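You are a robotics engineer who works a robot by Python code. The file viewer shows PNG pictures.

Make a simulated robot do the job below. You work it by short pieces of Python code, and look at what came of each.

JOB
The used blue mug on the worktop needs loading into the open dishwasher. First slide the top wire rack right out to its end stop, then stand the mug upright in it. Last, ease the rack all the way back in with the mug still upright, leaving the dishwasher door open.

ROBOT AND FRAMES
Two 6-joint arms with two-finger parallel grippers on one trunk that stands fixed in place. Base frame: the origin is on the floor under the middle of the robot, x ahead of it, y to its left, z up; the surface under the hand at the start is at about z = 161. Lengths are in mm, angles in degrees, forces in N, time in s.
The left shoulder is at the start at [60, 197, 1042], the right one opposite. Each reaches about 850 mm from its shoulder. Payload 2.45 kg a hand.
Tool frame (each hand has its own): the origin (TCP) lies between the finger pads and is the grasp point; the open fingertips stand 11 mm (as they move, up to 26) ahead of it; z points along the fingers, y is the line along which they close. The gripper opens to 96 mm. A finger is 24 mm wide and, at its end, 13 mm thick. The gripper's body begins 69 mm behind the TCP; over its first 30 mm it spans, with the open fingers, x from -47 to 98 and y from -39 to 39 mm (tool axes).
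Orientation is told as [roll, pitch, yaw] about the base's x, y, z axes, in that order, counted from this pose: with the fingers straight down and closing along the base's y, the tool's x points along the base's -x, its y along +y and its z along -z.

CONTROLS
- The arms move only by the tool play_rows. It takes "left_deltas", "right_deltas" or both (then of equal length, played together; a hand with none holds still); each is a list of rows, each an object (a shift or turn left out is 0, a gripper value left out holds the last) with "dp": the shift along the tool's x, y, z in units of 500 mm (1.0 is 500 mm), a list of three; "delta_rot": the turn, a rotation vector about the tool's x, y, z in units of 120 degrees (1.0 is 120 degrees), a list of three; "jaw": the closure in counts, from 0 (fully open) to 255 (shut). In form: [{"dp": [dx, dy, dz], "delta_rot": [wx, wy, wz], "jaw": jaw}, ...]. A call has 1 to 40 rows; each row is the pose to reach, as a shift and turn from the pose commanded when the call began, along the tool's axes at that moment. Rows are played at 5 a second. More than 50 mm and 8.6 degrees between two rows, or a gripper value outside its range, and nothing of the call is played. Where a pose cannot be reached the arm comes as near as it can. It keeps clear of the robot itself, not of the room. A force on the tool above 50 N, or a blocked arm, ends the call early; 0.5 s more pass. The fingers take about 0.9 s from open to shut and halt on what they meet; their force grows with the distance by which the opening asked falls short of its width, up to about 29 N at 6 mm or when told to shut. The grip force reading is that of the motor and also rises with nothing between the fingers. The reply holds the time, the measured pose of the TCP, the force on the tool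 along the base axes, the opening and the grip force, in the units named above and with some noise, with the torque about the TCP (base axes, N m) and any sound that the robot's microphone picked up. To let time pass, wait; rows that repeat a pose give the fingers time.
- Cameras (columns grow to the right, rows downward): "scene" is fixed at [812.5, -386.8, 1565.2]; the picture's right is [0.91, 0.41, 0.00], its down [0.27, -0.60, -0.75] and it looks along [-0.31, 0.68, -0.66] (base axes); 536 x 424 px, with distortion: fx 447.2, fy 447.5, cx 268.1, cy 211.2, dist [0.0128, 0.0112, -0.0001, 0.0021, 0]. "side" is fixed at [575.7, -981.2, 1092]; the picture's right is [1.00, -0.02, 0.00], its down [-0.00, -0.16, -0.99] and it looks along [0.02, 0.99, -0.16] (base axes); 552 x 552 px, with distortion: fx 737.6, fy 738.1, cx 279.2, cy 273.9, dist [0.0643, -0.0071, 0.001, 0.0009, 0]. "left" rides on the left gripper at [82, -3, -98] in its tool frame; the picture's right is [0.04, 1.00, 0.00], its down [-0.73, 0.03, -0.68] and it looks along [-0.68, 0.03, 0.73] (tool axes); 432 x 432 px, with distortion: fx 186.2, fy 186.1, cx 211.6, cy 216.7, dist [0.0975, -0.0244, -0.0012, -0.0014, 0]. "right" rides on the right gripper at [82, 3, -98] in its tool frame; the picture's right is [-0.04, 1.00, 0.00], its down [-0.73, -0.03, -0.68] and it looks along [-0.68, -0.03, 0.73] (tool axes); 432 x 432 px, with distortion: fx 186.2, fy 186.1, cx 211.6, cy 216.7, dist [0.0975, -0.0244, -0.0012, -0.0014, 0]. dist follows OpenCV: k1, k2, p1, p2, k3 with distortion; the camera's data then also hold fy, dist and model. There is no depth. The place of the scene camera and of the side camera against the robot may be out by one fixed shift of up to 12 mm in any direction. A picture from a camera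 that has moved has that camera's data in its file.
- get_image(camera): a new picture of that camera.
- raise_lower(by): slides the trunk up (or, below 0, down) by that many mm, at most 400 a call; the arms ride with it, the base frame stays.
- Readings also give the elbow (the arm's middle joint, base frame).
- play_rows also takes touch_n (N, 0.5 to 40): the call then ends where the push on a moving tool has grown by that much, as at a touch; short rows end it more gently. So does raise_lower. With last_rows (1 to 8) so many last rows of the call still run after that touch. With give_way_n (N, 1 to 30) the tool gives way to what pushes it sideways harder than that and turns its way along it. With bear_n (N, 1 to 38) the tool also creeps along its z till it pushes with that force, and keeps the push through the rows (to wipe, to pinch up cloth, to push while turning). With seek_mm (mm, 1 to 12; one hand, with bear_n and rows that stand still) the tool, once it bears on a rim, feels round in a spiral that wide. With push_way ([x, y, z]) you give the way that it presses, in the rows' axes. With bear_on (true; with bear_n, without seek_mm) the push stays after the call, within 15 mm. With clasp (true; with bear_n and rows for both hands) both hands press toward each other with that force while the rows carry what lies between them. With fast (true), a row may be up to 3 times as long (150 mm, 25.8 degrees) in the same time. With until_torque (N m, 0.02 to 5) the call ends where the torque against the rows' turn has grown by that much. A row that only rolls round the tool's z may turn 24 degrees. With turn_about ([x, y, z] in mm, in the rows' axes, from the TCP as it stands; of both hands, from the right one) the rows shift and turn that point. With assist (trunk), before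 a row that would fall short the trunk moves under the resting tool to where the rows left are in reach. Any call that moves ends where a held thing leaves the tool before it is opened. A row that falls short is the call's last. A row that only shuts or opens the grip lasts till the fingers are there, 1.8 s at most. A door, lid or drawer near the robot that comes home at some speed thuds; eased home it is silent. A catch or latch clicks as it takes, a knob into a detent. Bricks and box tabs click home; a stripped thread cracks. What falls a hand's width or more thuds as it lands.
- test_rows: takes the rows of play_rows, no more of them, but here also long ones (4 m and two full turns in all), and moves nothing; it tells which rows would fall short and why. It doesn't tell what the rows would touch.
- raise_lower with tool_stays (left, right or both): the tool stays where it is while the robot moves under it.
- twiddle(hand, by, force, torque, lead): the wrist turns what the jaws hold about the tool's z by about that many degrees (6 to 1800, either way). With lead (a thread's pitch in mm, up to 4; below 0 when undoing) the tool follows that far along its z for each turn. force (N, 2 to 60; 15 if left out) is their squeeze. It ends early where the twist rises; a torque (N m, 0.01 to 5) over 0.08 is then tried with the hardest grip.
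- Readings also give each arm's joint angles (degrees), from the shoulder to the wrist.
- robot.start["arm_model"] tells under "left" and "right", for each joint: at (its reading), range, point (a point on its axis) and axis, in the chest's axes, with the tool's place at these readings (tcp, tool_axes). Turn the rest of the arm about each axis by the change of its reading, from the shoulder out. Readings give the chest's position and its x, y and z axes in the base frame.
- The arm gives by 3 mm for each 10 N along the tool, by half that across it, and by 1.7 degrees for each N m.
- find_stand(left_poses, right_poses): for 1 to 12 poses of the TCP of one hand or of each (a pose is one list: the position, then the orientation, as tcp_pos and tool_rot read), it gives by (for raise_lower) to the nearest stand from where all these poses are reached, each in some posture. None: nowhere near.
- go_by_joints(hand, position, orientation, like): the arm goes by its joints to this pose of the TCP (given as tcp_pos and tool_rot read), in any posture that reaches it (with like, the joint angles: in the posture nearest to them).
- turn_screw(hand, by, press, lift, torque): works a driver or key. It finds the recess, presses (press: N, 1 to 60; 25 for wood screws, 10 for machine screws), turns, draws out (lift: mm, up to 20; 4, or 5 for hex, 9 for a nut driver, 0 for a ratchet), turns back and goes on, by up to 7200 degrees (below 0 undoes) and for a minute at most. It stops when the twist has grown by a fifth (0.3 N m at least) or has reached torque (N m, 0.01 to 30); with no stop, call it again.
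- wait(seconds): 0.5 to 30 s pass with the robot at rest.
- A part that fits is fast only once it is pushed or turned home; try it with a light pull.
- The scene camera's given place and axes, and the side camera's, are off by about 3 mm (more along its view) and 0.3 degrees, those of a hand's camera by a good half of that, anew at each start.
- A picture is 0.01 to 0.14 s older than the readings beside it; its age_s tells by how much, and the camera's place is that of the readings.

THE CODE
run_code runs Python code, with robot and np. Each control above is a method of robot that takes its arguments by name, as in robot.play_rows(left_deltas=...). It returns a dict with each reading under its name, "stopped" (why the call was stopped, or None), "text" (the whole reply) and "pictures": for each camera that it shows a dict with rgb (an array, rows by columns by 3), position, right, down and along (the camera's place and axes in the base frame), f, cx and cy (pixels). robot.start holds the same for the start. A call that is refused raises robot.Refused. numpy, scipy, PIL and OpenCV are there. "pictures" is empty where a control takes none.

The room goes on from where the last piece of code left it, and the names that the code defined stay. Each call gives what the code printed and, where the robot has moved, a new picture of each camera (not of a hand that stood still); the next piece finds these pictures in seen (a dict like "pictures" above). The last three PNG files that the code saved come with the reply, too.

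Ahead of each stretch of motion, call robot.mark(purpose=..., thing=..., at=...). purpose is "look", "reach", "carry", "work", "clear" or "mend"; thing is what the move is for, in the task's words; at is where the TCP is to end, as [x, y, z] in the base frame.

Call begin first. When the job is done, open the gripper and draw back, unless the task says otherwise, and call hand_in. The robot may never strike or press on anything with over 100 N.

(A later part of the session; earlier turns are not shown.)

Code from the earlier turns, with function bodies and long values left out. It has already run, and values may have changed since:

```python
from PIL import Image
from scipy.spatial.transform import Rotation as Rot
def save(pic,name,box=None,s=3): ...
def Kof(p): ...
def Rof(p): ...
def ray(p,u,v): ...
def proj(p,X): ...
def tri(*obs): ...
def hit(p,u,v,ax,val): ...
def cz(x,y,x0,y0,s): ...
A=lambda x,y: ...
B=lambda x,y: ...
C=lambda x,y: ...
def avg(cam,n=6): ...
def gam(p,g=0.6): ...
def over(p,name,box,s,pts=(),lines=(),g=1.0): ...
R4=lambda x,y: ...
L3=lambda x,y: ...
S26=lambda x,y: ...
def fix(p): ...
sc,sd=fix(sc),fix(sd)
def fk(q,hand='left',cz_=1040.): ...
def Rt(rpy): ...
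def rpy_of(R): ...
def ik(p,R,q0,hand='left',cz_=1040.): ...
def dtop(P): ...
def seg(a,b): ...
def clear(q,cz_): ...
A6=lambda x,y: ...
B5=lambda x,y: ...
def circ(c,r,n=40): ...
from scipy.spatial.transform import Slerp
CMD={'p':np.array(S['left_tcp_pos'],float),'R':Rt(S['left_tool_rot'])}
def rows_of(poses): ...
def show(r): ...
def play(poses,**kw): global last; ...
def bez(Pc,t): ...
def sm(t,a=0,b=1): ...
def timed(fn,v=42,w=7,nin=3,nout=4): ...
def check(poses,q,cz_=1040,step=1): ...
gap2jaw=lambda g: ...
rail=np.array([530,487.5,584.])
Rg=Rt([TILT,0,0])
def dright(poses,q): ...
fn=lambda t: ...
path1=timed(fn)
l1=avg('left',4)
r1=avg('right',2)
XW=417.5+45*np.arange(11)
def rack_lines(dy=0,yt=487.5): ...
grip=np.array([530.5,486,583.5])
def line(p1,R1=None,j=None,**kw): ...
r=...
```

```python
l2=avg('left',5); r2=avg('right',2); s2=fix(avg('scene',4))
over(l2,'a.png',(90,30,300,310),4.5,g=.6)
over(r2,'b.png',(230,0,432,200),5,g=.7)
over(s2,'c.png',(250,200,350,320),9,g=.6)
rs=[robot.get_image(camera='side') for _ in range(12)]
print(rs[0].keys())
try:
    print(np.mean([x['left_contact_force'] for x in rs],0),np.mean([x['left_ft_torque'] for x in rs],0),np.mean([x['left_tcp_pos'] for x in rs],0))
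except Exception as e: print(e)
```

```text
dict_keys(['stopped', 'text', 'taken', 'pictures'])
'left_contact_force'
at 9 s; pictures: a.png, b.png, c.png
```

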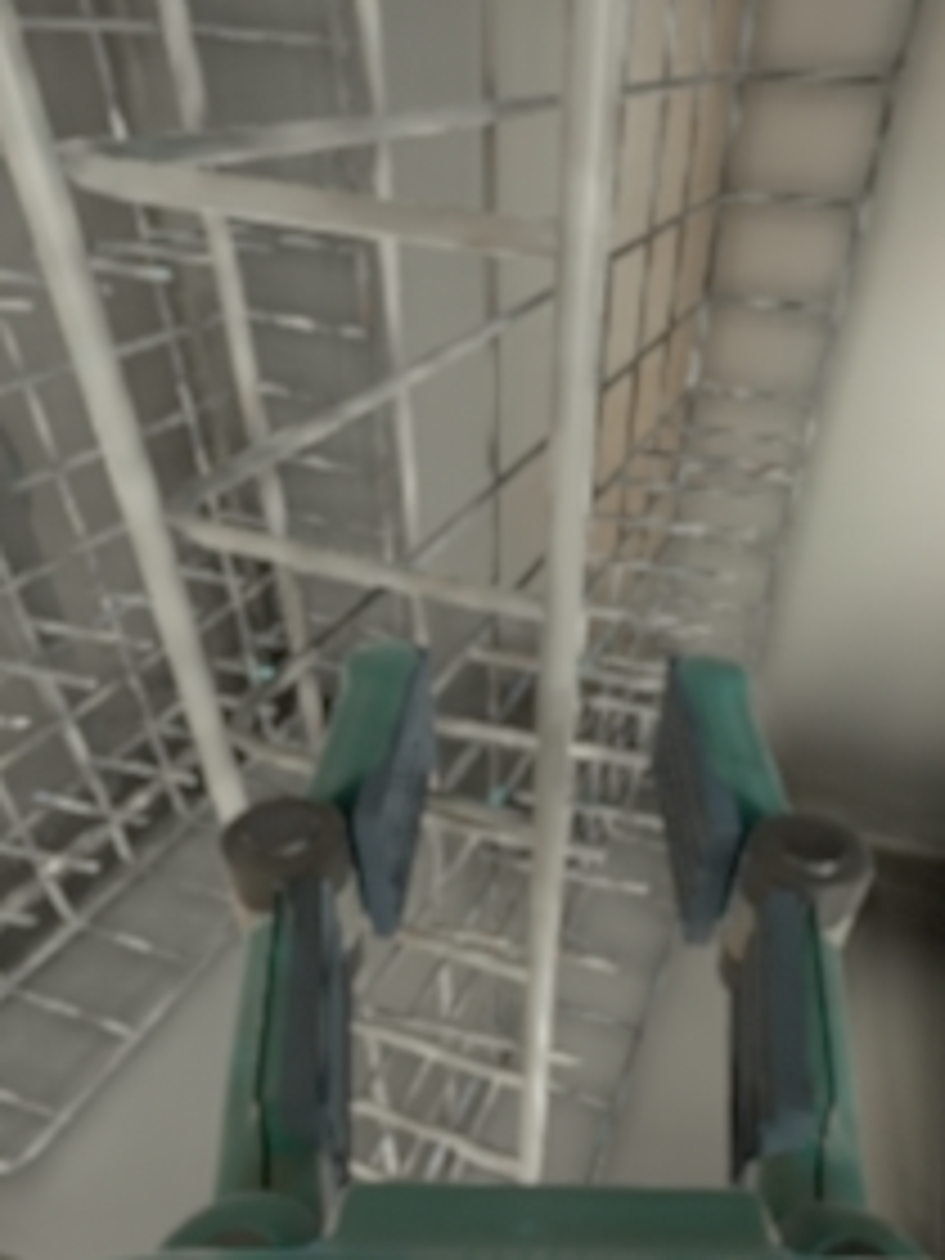

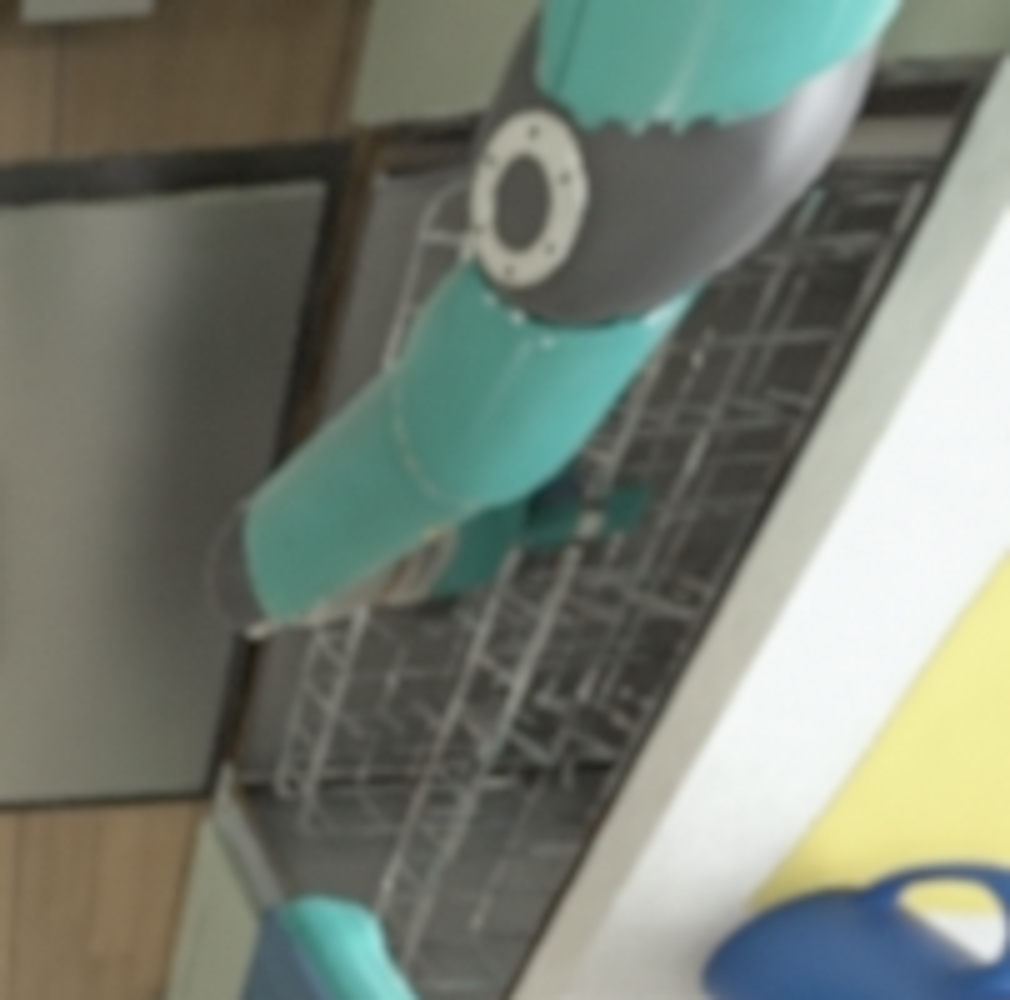

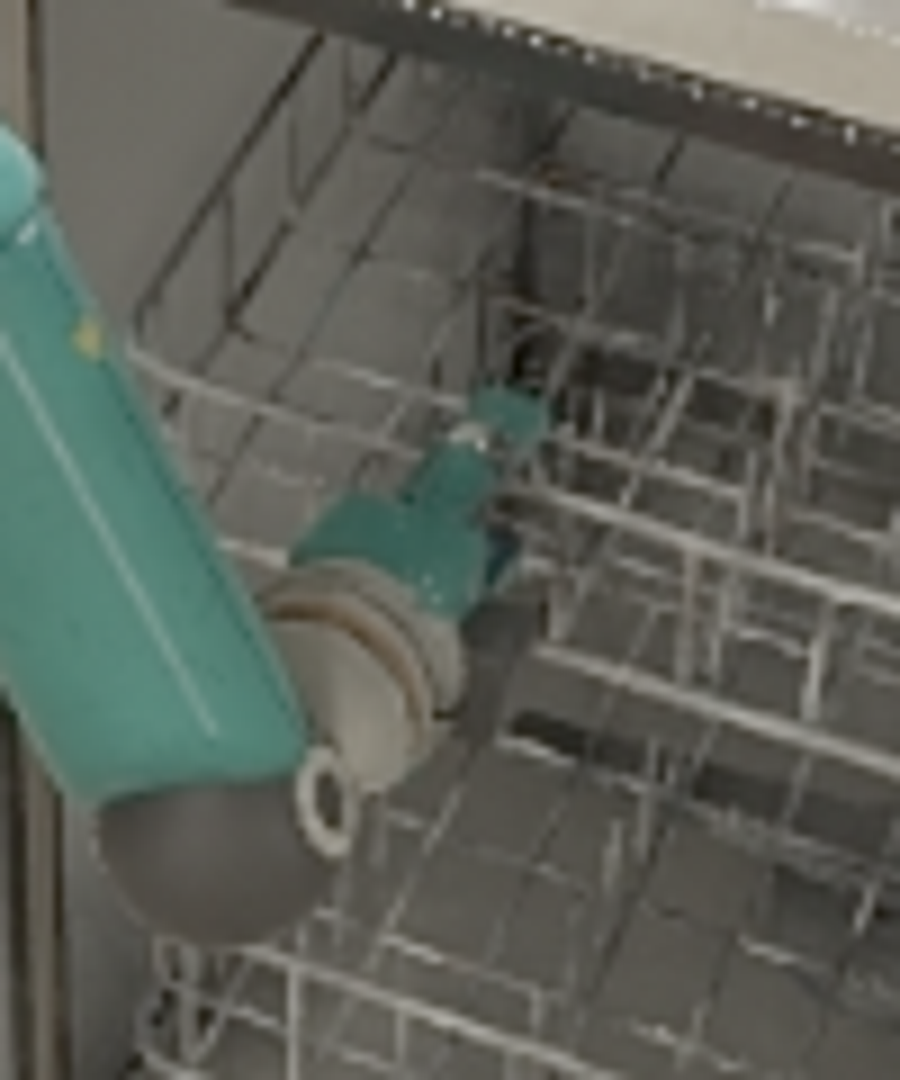

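```python
pT=np.array(last['left_tcp_pos']);RT=Rt(last['left_tool_rot'])
def hit_tool(p,u,v,ax,val,pT,RT):
    o,d=ray(p,u,v);o=RT.T@(o-pT);d=RT.T@d;X=o+d*(val-o[ax])/d[ax];return X.round(1),(RT@X+pT).round(1)
for nm,xy,xv in [('low tip in',(428,648),12),('low tip out',(352,652),12),('up tip in',(670,655),12),('up tip out',(742,665),12),('low far tip',(436,755),-12),('up far tip',(654,760),-12),('low pad back far',(392,937),-12),('up pad back far',(690,942),-12),('knuckle',(287,845),15),('knuckle',(812,858),15)]:
    print(nm,hit_tool(l2,*cz(*xy,90,30,4.5),0,xv,pT,RT))
print('rail/wire',tri((l1,*cz(548,270,80,0,4)),(l2,*cz(585,240,90,30,4.5))),tri((l1,*cz(537,540,80,0,4)),(l2,*cz(565,612,90,30,4.5))))
for xy in [(602,5),(582,300),(565,612),(548,900),(534,1170)]: print(hit(l2,*cz(*xy,90,30,4.5),1,487))
print('elbow edge',hit(r2,*cz(865,80,230,0,5),2,903),hit(r2,*cz(800,195,230,0,5),2,903),hit(r2,*cz(640,400,230,0,5),2,860))
sd2=fix(avg('side',4))
d=np.abs(sd2['rgb']-sd['rgb']).mean(2); Image.fromarray(np.clip(d[320:450,160:440]*8,0,255).astype(np.uint8)).resize((1120,520)).save('a.png')
E=np.array([490.5,587.])
def hook(x,th,g,d,trav=0):
    R=Rt([th,0,0]); return np.array([x,E[0]-trav,E[1]])+(d-22)*R[:,2]-g/2*R[:,1],R
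qn=np.array(last['left_joint angles'])
for x in (530,550,575):
  for th,g in ((60,75),(55,66),(50,58),(45,50),(40,44)):
    p,R=hook(x,th,g,24); q,e=ik(p,R,qn); c,pts=clear(q,1040)
    p2,R2=hook(x,25,g,24,420); q2,e2=ik(p2,R2,q)
    print(x,th,p.round(),q.round(),round(e),c,'|',q2.round(),round(e2))
```

```text
low tip in (array([ 12. , -20.1,  20.5]), array([515.9, 482.1, 564.8]))
low tip out (array([ 12. , -31.6,  18.2]), array([515.9, 476. , 554.8]))
up tip in (array([12. , 18.4, 21.3]), array([516.1, 496.2, 600.7]))
up tip out (array([12. , 29.6, 18.9]), array([516.1, 497.8, 612. ]))
low far tip (array([-12. , -20.5,  24.5]), array([539.9, 485.7, 562.9]))
up far tip (array([-12. ,  19.4,  25.3]), array([540.1, 500.2, 600.1]))
low pad back far (array([-12. , -22.5, -18.9]), array([539.9, 444.2, 576.1]))
up pad back far (array([-12. ,  20.6, -18.3]), array([540.1, 459.7, 616.3]))
knuckle (array([ 15. , -30.5, -28.9]), array([512.9, 432.2, 572.1]))
knuckle (array([ 15. ,  29.1, -28.3]), array([513.1, 453.3, 627.9]))
rail/wire (array([464. , 487.4, 584.7]), [0.7, 0.7]) (array([510.7, 492.5, 583.1]), [0.7, 0.7])
[446.3 487.  585.9]
[469.1 487.  585.6]
[507.5 487.  585.6]
[570.5 487.  585.4]
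[684.3 487.  585.8]
elbow edge [354.6 322.  903. ] [378.2 317.6 903. ] [433. 321. 860.]
530 60 [530. 473. 554.] [  24.  104.    0.   39. -104.   68.   54.] 0 [95, 77, 95, 229] | [-17. 104.   0.  46. -51.  60.  56.] 0
530 55 [530. 473. 559.] [  24.   99.    0.   47. -102.   64.   55.] 0 [79, 63, 79, 205] | [-17. 103.   0.  47. -52.  59.  56.] 0
530 50 [530. 473. 563.] [ 25.  94.   0.  53. -99.  60.  55.] 0 [72, 51, 66, 182] | [-16. 102.   0.  49. -53.  59.  57.] 0
530 45 [530. 474. 568.] [ 25.  90.   0.  57. -97.  56.  53.] 0 [72, 40, 53, 160] | [-16. 101.   0.  50. -53.  58.  57.] 0
530 40 [530. 475. 571.] [ 26.  87.   0.  59. -93.  51.  50.] 0 [77, 29, 41, 140] | [-16. 101.   0.  51. -53.  58.  58.] 0
550 60 [550. 473. 554.] [ 23. 115.   0.  13. -97.  66.  38.] 0 [134, 112, 134, 229] | [-16. 109.   0.  33. -49.  65.  49.] 0
550 55 [550. 473. 559.] [ 23. 103.   0.  35. -97.  63.  47.] 0 [95, 77, 94, 205] | [-16. 107.   0.  35. -49.  64.  50.] 0
550 50 [550. 473. 563.] [ 24.  98.   0.  43. -95.  60.  48.] 0 [80, 62, 77, 182] | [-16. 106.   0.  38. -50.  63.  50.] 0
550 45 [550. 474. 568.] [ 24.  94.   0.  48. -92.  56.  46.] 0 [73, 49, 62, 160] | [-16. 105.   0.  39. -50.  62.  51.] 0
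550 40 [550. 475. 571.] [ 25.  90.   0.  51. -88.  52.  44.] 0 [72, 36, 48, 140] | [-15. 104.   0.  41. -51.  62.  51.] 0
575 60 [575. 473. 554.] [ 23. 114.   0.  13. -96.  63.  37.] 14 [132, 111, 132, 219] | [-16. 117.   0.  13. -46.  71.  39.] 7
575 55 [575. 473. 559.] [ 23. 112.   0.  13. -91.  62.  33.] 6 [126, 105, 125, 201] | [-15. 116.   0.  13. -46.  71.  39.] 6
575 50 [575. 473. 563.] [ 23. 109.   0.  16. -85.  60.  30.] 0 [114, 93, 112, 182] | [-15. 116.   0.  13. -46.  71.  38.] 4
575 45 [575. 474. 568.] [ 23. 100.   0.  31. -84.  57.  34.] 0 [87, 65, 80, 160] | [-15. 116.   0.  13. -46.  72.  38.] 3
575 40 [575. 475. 571.] [ 24.  96.   0.  36. -81.  53.  33.] 0 [75, 49, 62, 140] | [-15. 116.   0.  13. -46.  72.  38.] 2
at 9 s; pictures: a.png
```

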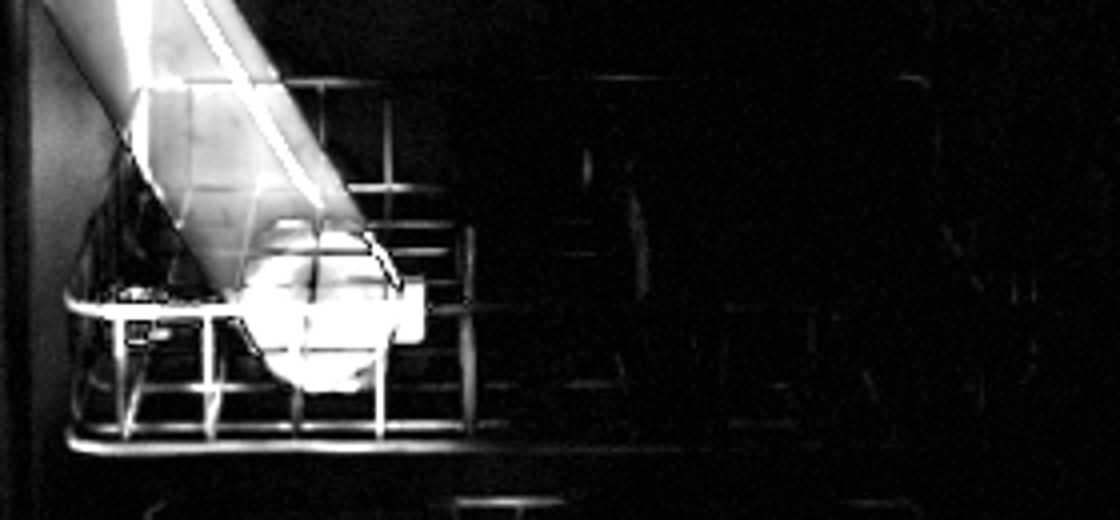

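```python
def hook(x,th,trav=0,g=56,d=28,c=8):
    R=Rt([th,0,0]); return np.array([x,487-trav,584.5])+(d-21)*R[:,2]+(c-g/2)*R[:,1],R
ph,Rh=hook(562,50)
CMD['p']=np.array([530.3,469.8,589.7]);CMD['R']=Rg
pa=line(ph,Rh,gap2jaw(57.5),v=12,w=4,nin=2,nout=2)
check(pa,qn)
t=robot.test_rows(left_deltas=rows_of(pa))['text'];print(t)
if t.startswith('every row'):
    robot.mark(purpose='reach',thing='top wire rack',at=ph.round().tolist())
    r=play(pa,touch_n=7)
    print(ph)
    l3=avg('left',3);over(l3,'a.png',(90,30,320,310),4,g=.6)
```

```text
0 [532. 470. 588.] [69.  0.  0.] [  22.  104.    0.   41. -108.   77.   57.] 0 [103, 86, 103, 232] hand 201
1 [536. 471. 586.] [67.  0.  0.] [  22.  103.    0.   41. -106.   75.   56.] 0 [101, 83, 101, 226] hand 199
2 [541. 473. 581.] [63.  0.  0.] [  22.  102.    0.   41. -104.   71.   54.] 0 [97, 80, 97, 217] hand 198
3 [546. 475. 577.] [60.  0.  0.] [  23.  102.    0.   40. -102.   68.   52.] 0 [94, 77, 94, 207] hand 196
4 [551. 476. 573.] [57.  0.  0.] [ 23. 101.   0.  39. -99.  65.  49.] 0 [91, 74, 90, 198] hand 195
5 [557. 478. 569.] [53.  0.  0.] [ 23. 101.   0.  37. -96.  62.  46.] 0 [89, 71, 86, 188] hand 195
6 [560. 479. 566.] [51.  0.  0.] [ 24. 101.   0.  35. -93.  60.  43.] 0 [88, 69, 84, 182] hand 195
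7 [562. 480. 565.] [50.  0.  0.] [ 24. 101.   0.  34. -92.  59.  41.] 0 [87, 67, 83, 179] hand 195
every row is in reach
stopped: None
time_s: 11.1
left_tcp_pos: [561.0, 480.9, 564.9]
left_tool_rot: [49.8, 0.1, 0.2]
left_contact_force: [0.9, -0.9, -0.5]
left_ft_torque: [0.01, 0.02, 0.01]
left_finger_gap: 57.7
left_grip_force: 0.0
left_joint angles: [23.8, 100.2, 0.0, 35.4, -91.9, 59.4, 41.9]
left_elbow: [356.6, 289.3, 907.2]
left joints allow a turn about the tool's z of: [210.0, -130.0]
trunk travel left (down, up): [-517.0, 73.0]
chest position: [0.6, -0.0, 1040.0]
[562.         479.50655891 564.67959787]
at 11 s; pictures: scene, left, side, a.png
```

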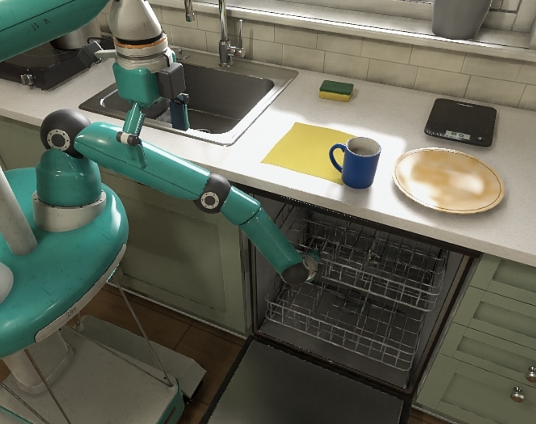

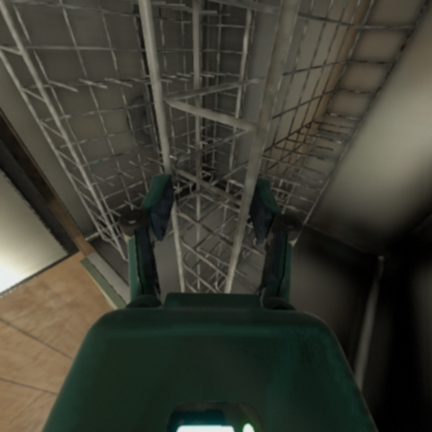

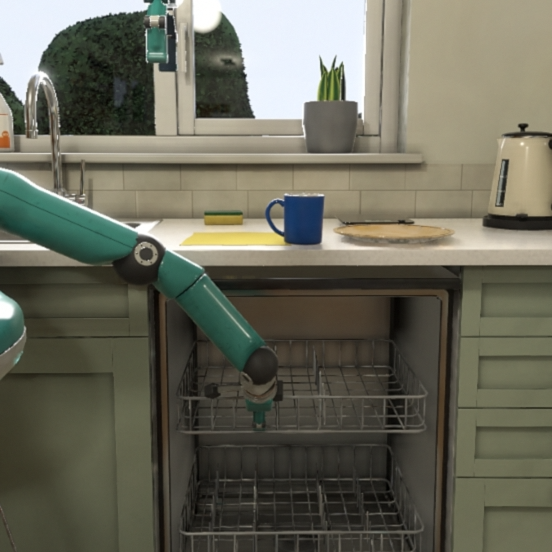

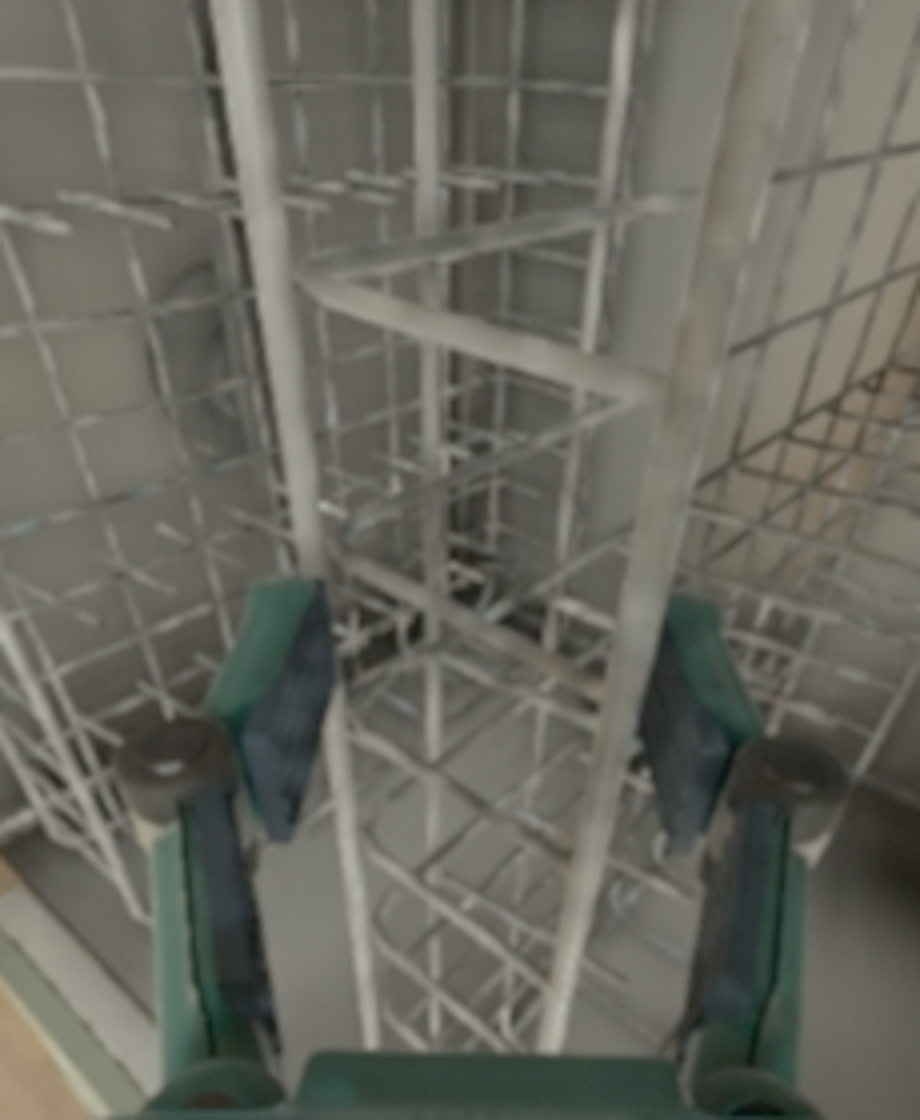

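```python
thf=lambda tr:50-25*sm(tr,10,330)
pa=timed(lambda t:(*hook(562,thf(230*t),230*t),None),v=15,nin=4,nout=2)
q=check(pa,np.array(last['left_joint angles']),step=3)
t=robot.test_rows(left_deltas=rows_of(pa))['text'];print(t)
if t.startswith('every row'):
    robot.mark(purpose='work',thing='top wire rack',at=pa[-1][0].round().tolist())
    r=play(pa)
```

```text
0 [562. 477. 565.] [50.  0.  0.] [ 23. 101.   0.  35. -92.  60.  42.] 0 [88, 69, 84, 180] hand 195
3 [562. 450. 565.] [50.  0.  0.] [ 21. 100.   0.  39. -92.  61.  45.] 0 [98, 82, 96, 190] hand 194
6 [562. 406. 565.] [47.  0.  0.] [ 17.  98.   0.  45. -89.  62.  50.] 0 [115, 103, 115, 206] hand 194
9 [562. 361. 566.] [44.  0.  0.] [ 13.  97.   0.  50. -85.  61.  52.] 0 [134, 124, 133, 221] hand 199
12 [562. 317. 567.] [39.  0.  0.] [ 10.  95.   0.  53. -80.  59.  53.] 0 [154, 146, 153, 236] hand 208
15 [562. 273. 568.] [34.  0.  0.] [  6.  94.   0.  56. -75.  56.  53.] 0 [174, 169, 173, 254] hand 223
18 [562. 243. 568.] [31.  0.  0.] [  4.  94.   0.  57. -71.  55.  53.] 0 [187, 184, 187, 268] hand 235
every row is in reach
stopped: None
time_s: 15.3
left_tcp_pos: [560.5, 243.5, 568.4]
left_tool_rot: [31.1, 0.2, -0.1]
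left_contact_force: [0.6, 0.3, -0.2]
left_ft_torque: [0.0, 0.02, -0.03]
left_finger_gap: 57.7
left_grip_force: 0.1
left_joint angles: [3.8, 93.4, 0.0, 57.6, -71.5, 55.0, 53.8]
left_elbow: [387.5, 197.9, 982.2]
left joints allow a turn about the tool's z of: [220.0, -120.0]
trunk travel left (down, up): [-517.0, 73.0]
chest position: [0.7, -0.0, 1040.0]
at 15 s; pictures: scene, left, side
```

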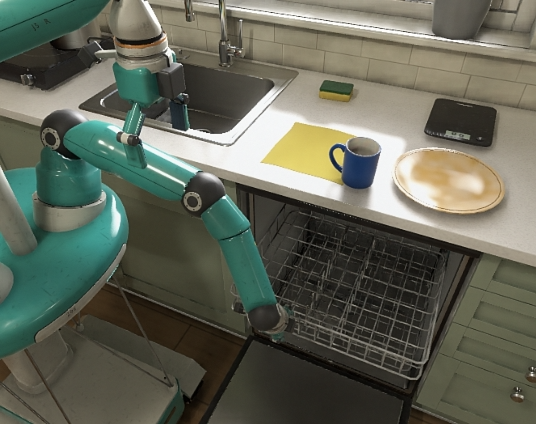

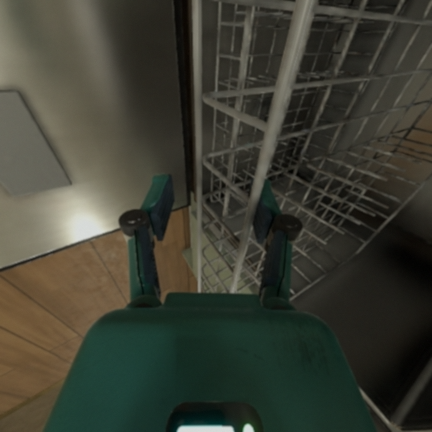

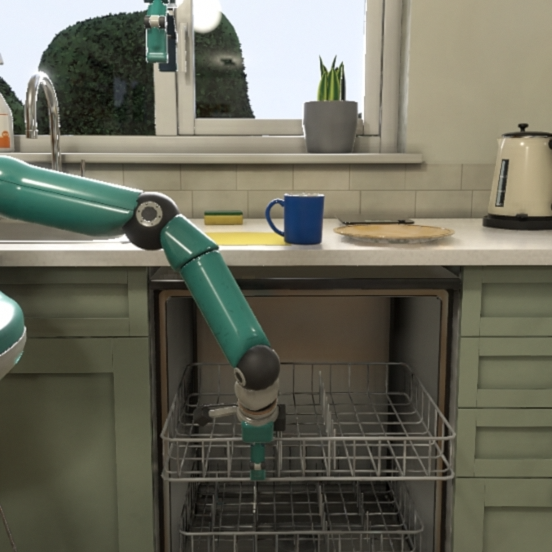

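```python
pa=timed(lambda t:(*hook(562,thf(230+195*t),230+195*t),None),v=10,nin=0,nout=0)
q=check(pa,np.array(last['left_joint angles']),step=4)
t=robot.test_rows(left_deltas=rows_of(pa))['text'];print(t)
robot.mark(purpose='work',thing='top wire rack',at=pa[-1][0].round().tolist())
r=play(pa,touch_n=14)
```

```text
0 [562. 234. 568.] [30.  0.  0.] [  3.  94.   0.  57. -70.  54.  53.] 0 [192, 189, 191, 273] hand 240
4 [562. 194. 569.] [27.  0.  0.] [ -0.  95.   0.  56. -65.  54.  52.] 0 [211, 211, 211, 296] hand 262
8 [562. 155. 570.] [25.  0.  0.] [ -4.  97.   0.  53. -61.  54.  52.] 0 [219, 234, 232, 326] hand 289
12 [562. 116. 570.] [25.  0.  0.] [ -8. 100.   0.  47. -56.  57.  51.] 0 [219, 259, 257, 361] hand 320
16 [562.  76. 570.] [25.  0.  0.] [-12. 105.   0.  38. -52.  62.  48.] 0 [219, 284, 282, 397] hand 347
19 [562.  47. 570.] [25.  0.  0.] [-15. 111.   0.  25. -48.  67.  44.] 0 [219, 302, 302, 424] hand 369
every row is in reach
stopped: None
time_s: 23.5
left_tcp_pos: [560.6, 48.7, 570.9]
left_tool_rot: [25.1, 0.0, 0.0]
left_contact_force: [0.0, -0.7, -0.2]
left_ft_torque: [-0.01, -0.01, -0.02]
left_finger_gap: 57.7
left_grip_force: 0.9
left_joint angles: [-15.2, 109.2, 0.0, 30.0, -48.7, 65.6, 46.2]
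left_elbow: [355.7, 71.0, 935.0]
left joints allow a turn about the tool's z of: [210.0, -120.0]
trunk travel left (down, up): [-517.0, 73.0]
chest position: [0.7, -0.0, 1040.0]
at 24 s; pictures: scene, left, side
```

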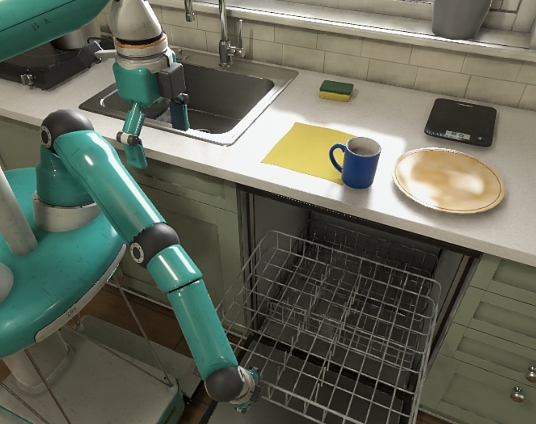

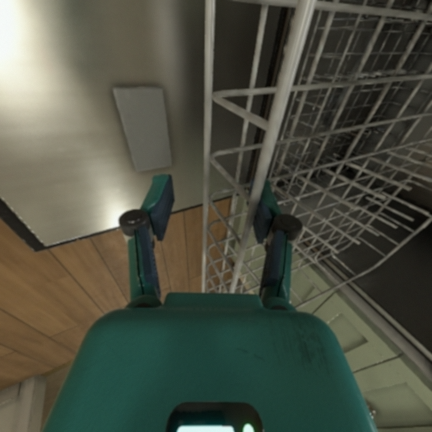

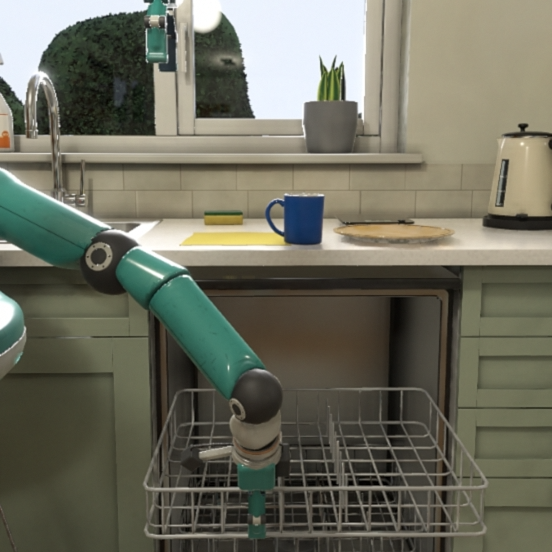

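```python
pa=timed(lambda t:(*hook(562,25-20*t,425+110*t),None),v=8,nin=0,nout=0)
q=check(pa,np.array(last['left_joint angles']),step=2)
t=robot.test_rows(left_deltas=rows_of(pa))['text'];print(t)
if t.startswith('every row'):
    robot.mark(purpose='work',thing='top wire rack',at=pa[-1][0].round().tolist())
    r=play(pa,touch_n=14)
```

```text
0 [562.  39. 570.] [24.  0.  0.] [-16. 111.   0.  25. -46.  67.  44.] 0 [219, 304, 304, 427] hand 374
2 [562.  24. 571.] [21.  0.  0.] [-16. 111.   0.  25. -44.  66.  43.] 0 [219, 308, 307, 434] hand 385
4 [562.   9. 572.] [18.  0.  0.] [-17. 111.   0.  24. -41.  65.  42.] 0 [219, 311, 311, 440] hand 395
6 [562.  -6. 572.] [16.  0.  0.] [-18. 112.   0.  22. -38.  64.  40.] 0 [219, 315, 314, 446] hand 407
8 [562. -22. 573.] [13.  0.  0.] [-18. 113.   0.  20. -35.  64.  39.] 0 [219, 318, 318, 452] hand 416
10 [562. -37. 574.] [10.  0.  0.] [-19. 115.   0.  15. -32.  65.  37.] 0 [219, 321, 322, 456] hand 425
12 [562. -52. 575.] [8. 0. 0.] [-19. 116.   0.  13. -29.  64.  35.] 1 [219, 324, 325, 460] hand 433
14 [562. -67. 576.] [5. 0. 0.] [-20. 116.   0.  13. -27.  63.  35.] 2 [219, 326, 327, 464] hand 441
left hand would fall short: row 8, 9, 10, 11, 12, 13, 14, 15 (row 8: the arm would meet the robot's body; short by 6.0 mm and 1.0 degrees; the last pose is in reach with the trunk moved by -200.0 mm; with assist the robot looks for a place from which the rows are in reach)
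at 24 s; pictures: scene, side
```

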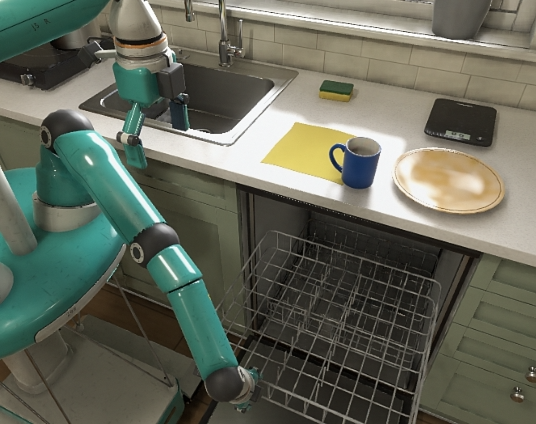

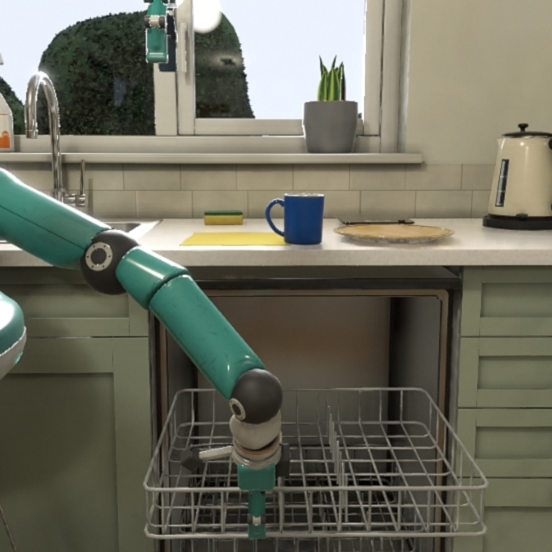

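```python
for dth,dl in [(25,85),(28,85),(25,70)]:
    pa=timed(lambda t:(*hook(562,25-dth*t,425+dl*t),None),v=8,nin=0,nout=0)
    t=robot.test_rows(left_deltas=rows_of(pa))['text'];print(dth,dl,t)
    if t.startswith('every row'):
        robot.mark(purpose='work',thing='top wire rack',at=pa[-1][0].round().tolist())
        r=play(pa,touch_n=14)
        break
```

```text
25 85 every row is in reach
stopped: stopped in row 2 (left hand): the force on the tool changed by as much as was asked; the commanded pose now lies on the row's line, as far along as the tool got
time_s: 24.7
left_tcp_pos: [559.9, 46.1, 570.9]
left_tool_rot: [23.1, 0.2, 0.2]
left_contact_force: [0.1, 5.0, 1.0]
left_ft_torque: [-0.07, -0.02, -0.04]
left_finger_gap: 58.6
left_grip_force: 2.3
left_joint angles: [-14.9, 107.8, 0.0, 32.2, -47.4, 63.7, 45.9]
left_elbow: [355.5, 77.0, 941.4]
left joints allow a turn about the tool's z of: [210.0, -120.0]
trunk travel left (down, up): [-517.0, 73.0]
chest position: [0.4, 0.3, 1040.0]
stopped in row 2 (left hand): the force on the tool changed by as much as was asked; the commanded pose now lies on the row's line, as far along as the tool got
at 25 s; pictures: scene, left, side
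```

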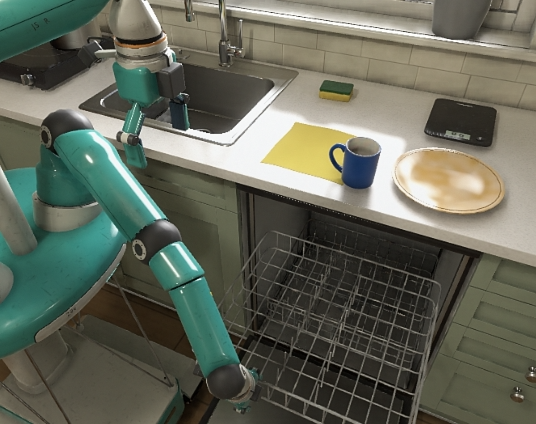

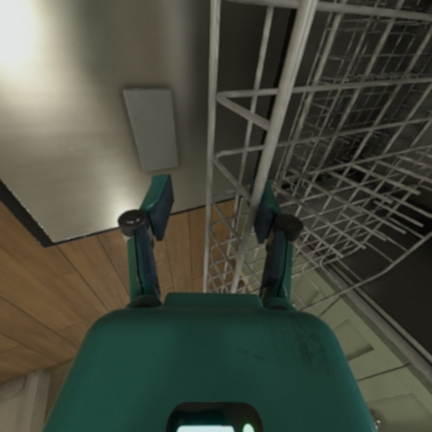

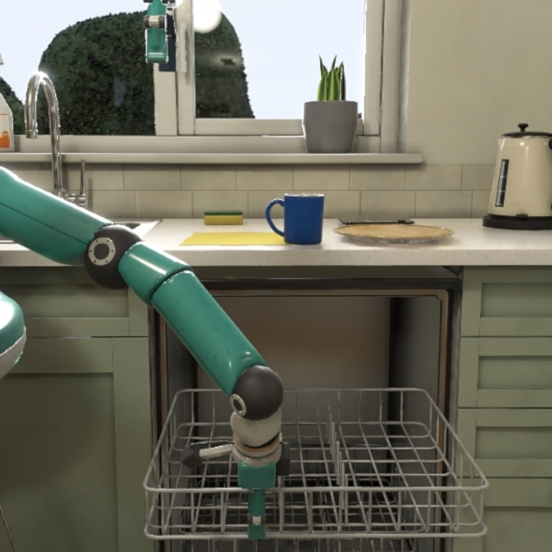

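```python
l4=avg('left',3); r4=avg('right',4); s4=fix(avg('scene',4)); d4=fix(avg('side',4))
print([hit(l4,*uv,2,584.5) for uv in [(305,5),(275,130),(236,285)]])
over(r4,'a.png',(190,20,370,220),6,lines=rack_lines(-421),g=.7)
over(s4,'b.png',(200,210,460,424),5,lines=rack_lines(-421),g=.6)
over(d4,'c.png',(135,370,500,552),3.8,lines=rack_lines(-421),g=.7)
```

```text
[array([472.6,  66.8, 584.5]), array([509.8,  68.3, 584.5]), array([661.2,  69.2, 584.5])]
at 25 s; pictures: a.png, b.png, c.png
```

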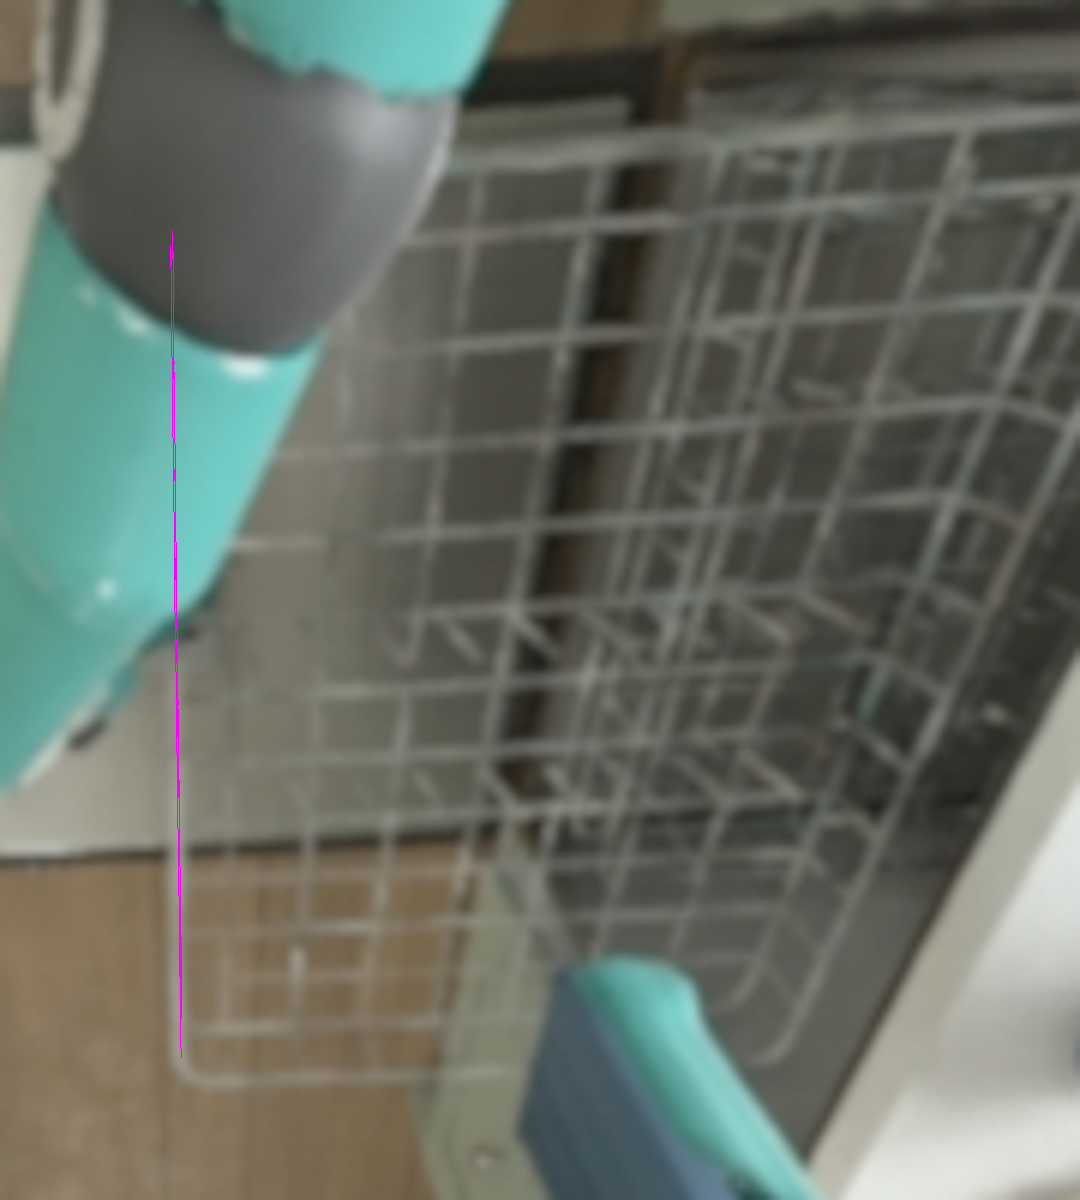

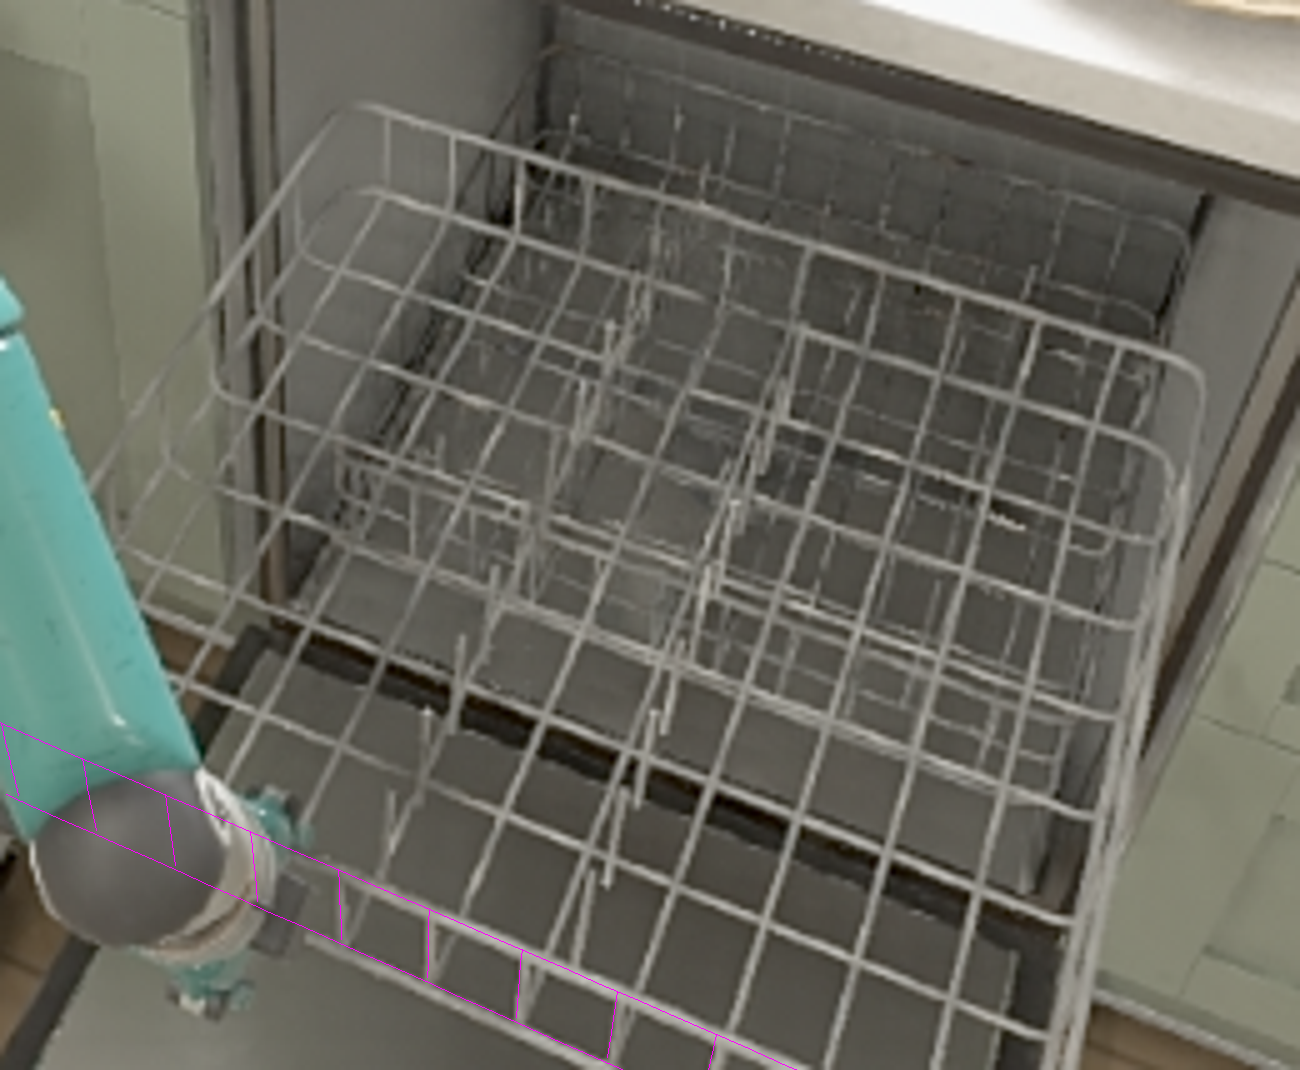

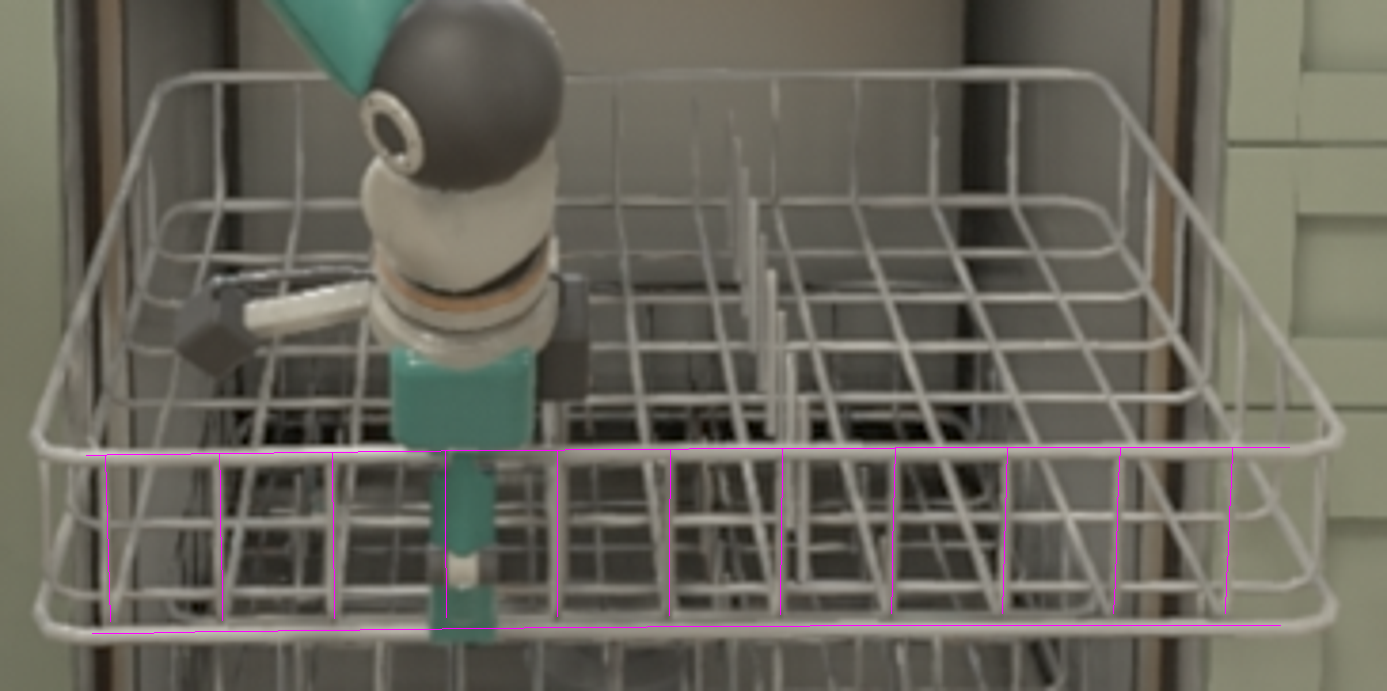

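```python
S5=lambda x,y:(s4,*cz(x,y,200,210,5))
R6=lambda x,y:(r4,*cz(x,y,190,20,6))
for xy in [(338,742),(388,662),(432,577),(475,498),(262,712),(312,630),(358,548),(762,912),(797,821)]: print('s',hit(*S5(*xy),2,514))
for xy in [(431,533),(533,525),(441,444),(552,436),(453,346),(571,338)]: print('r',hit(*R6(*xy),2,514))
print('tines',[hit(*S5(*xy),2,514) for xy in [(386,880),(420,805),(454,730),(607,885),(636,805)]])
print(tri(S5(388,662),R6(431,533)),tri(S5(432,577),R6(533,525)))
Rm=Rt([0,-25,0]);print(Rm[:,2])
gm=np.array([651,470,980.]);prem=gm-75*Rm[:,2]
CMD['p']=np.array([562,44.0,570.6]);CMD['R']=Rt([23.0,0,0])
p0=CMD['p'].copy();sl=Slerp([0,1],Rot.from_matrix([CMD['R'],Rm]))
fn=lambda t:(bez([p0,p0+[0,-8,130],[580,130,800],[610,300,1080],[600,455,1090],prem],t),sl(sm(t,0.1,0.85)).as_matrix(),gap2jaw(57.5)*(1-sm(t,.2,.7)))
path2=timed(fn,nin=4)
qn=np.array(last['left_joint angles'])
q=check(path2,qn);print(dright(path2,qn))
print(robot.test_rows(left_deltas=rows_of(path2+[(gm,Rm,0),(gm+[0,0,45],Rm,0)]))['text'])
```

```text
s [553.3 162.6 514. ]
s [558.2 216.2 514. ]
s [559.2 274.8 514. ]
s [561.2 333.4 514. ]
s [510.1 161.8 514. ]
s [513.2 217.2 514. ]
s [514.4 275.2 514. ]
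s [777.8 165.6 514. ]
s [780.4 218.5 514. ]
r [552.2 226.4 514. ]
r [551.9 287.8 514. ]
r [507.7 225.2 514. ]
r [508.  288.9 514. ]
r [463.6 224.6 514. ]
r [464.3 288.9 514. ]
tines [array([605.5, 104.7, 514. ]), array([605.4, 148. , 514. ]), array([605.2, 193.8, 514. ]), array([705. , 147.3, 514. ]), array([704.4, 193.2, 514. ])]
(array([555.1, 228.5, 496.5]), [2.2, 2.2]) (array([555.3, 291.7, 492.3]), [3.0, 3.0])
[ 0.42261826  0.         -0.90630779]
0 [562.  44. 579.] [23.  0.  0.] [-15. 106.   0.  34. -47.  63.  47.] 0 [219, 301, 298, 418] hand 365
1 [562.  44. 595.] [23.  0.  0.] [-16. 102.   0.  40. -48.  62.  48.] 0 [219, 305, 299, 411] hand 354
2 [563.  47. 620.] [23.  0.  0.] [-16.  97.   0.  47. -48.  61.  50.] 0 [219, 310, 302, 399] hand 337
3 [565.  55. 652.] [23. -0. -0.] [-17.  91.   0.  55. -49.  61.  51.] 0 [219, 317, 306, 379] hand 312
4 [568.  70. 690.] [22. -1. -0.] [-16.  83.   0.  63. -49.  59.  52.] 0 [219, 324, 312, 350] hand 280
5 [571.  88. 727.] [21. -2. -0.] [-16.  75.   0.  71. -50.  57.  52.] 0 [219, 326, 317, 318] hand 248
6 [574. 109. 763.] [19. -4. -1.] [-14.  68.   0.  77. -51.  55.  52.] 0 [219, 323, 317, 285] hand 216
7 [578. 131. 797.] [18. -6. -1.] [-13.  61.   0.  82. -51.  52.  50.] 0 [219, 316, 313, 253] hand 184
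8 [581. 155. 831.] [16. -8. -1.] [-11.  55.   0.  86. -51.  50.  47.] 0 [219, 306, 305, 221] hand 150
9 [585. 181. 863.] [ 14. -10.  -1.] [ -9.  49.   0.  89. -50.  49.  43.] 0 [219, 295, 295, 192] hand 120
10 [588. 207. 895.] [ 12. -12.  -1.] [ -7.  43.   0.  91. -48.  47.  38.] 0 [219, 288, 288, 165] hand 92
11 [591. 234. 926.] [ 10. -14.  -1.] [ -4.  38.   0.  91. -44.  46.  32.] 0 [219, 287, 287, 138] hand 65
12 [594. 263. 955.] [  8. -17.  -1.] [ -1.  34.   0.  90. -40.  45.  24.] 0 [219, 291, 291, 118] hand 49
13 [597. 294. 983.] [  6. -19.  -1.] [  2.  30.   0.  88. -35.  45.  16.] 0 [219, 299, 299, 107] hand 58
14 [ 600.  325. 1009.] [  4. -21.  -1.] [  6.  28.   0.  85. -29.  46.   7.] 0 [219, 312, 312, 110] hand 81
15 [ 603.  359. 1033.] [  2. -23.  -0.] [ 10.  26.   0.  80. -22.  48.  -3.] 0 [219, 328, 328, 123] hand 102
16 [ 606.  396. 1052.] [  1. -24.  -0.] [ 14.  27.   0.  74. -16.  51. -11.] 0 [219, 344, 344, 142] hand 119
17 [ 609.  427. 1061.] [  0. -25.  -0.] [ 17.  28.   0.  67. -12.  55. -17.] 0 [219, 352, 352, 151] hand 128
18 [ 612.  452. 1062.] [ -0. -25.   0.] [ 20.  31.   0.  62. -10.  58. -21.] 0 [219, 352, 352, 152] hand 128
19 [ 616.  466. 1054.] [ -0. -25.   0.] [ 21.  33.   0.  58.  -9.  59. -23.] 0 [219, 345, 345, 144] hand 121
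20 [ 619.  470. 1048.] [ -0. -25.   0.] [ 22.  34.   0.  57.  -9.  58. -24.] 0 [219, 339, 339, 138] hand 115
[232, 209, 179, 142, 99, 62, 46, 48, 57, 67, 83, 104, 131, 163, 196, 229, 258, 264, 268, 271, 272]
every row is in reach
at 25 s; pictures: scene, side
```

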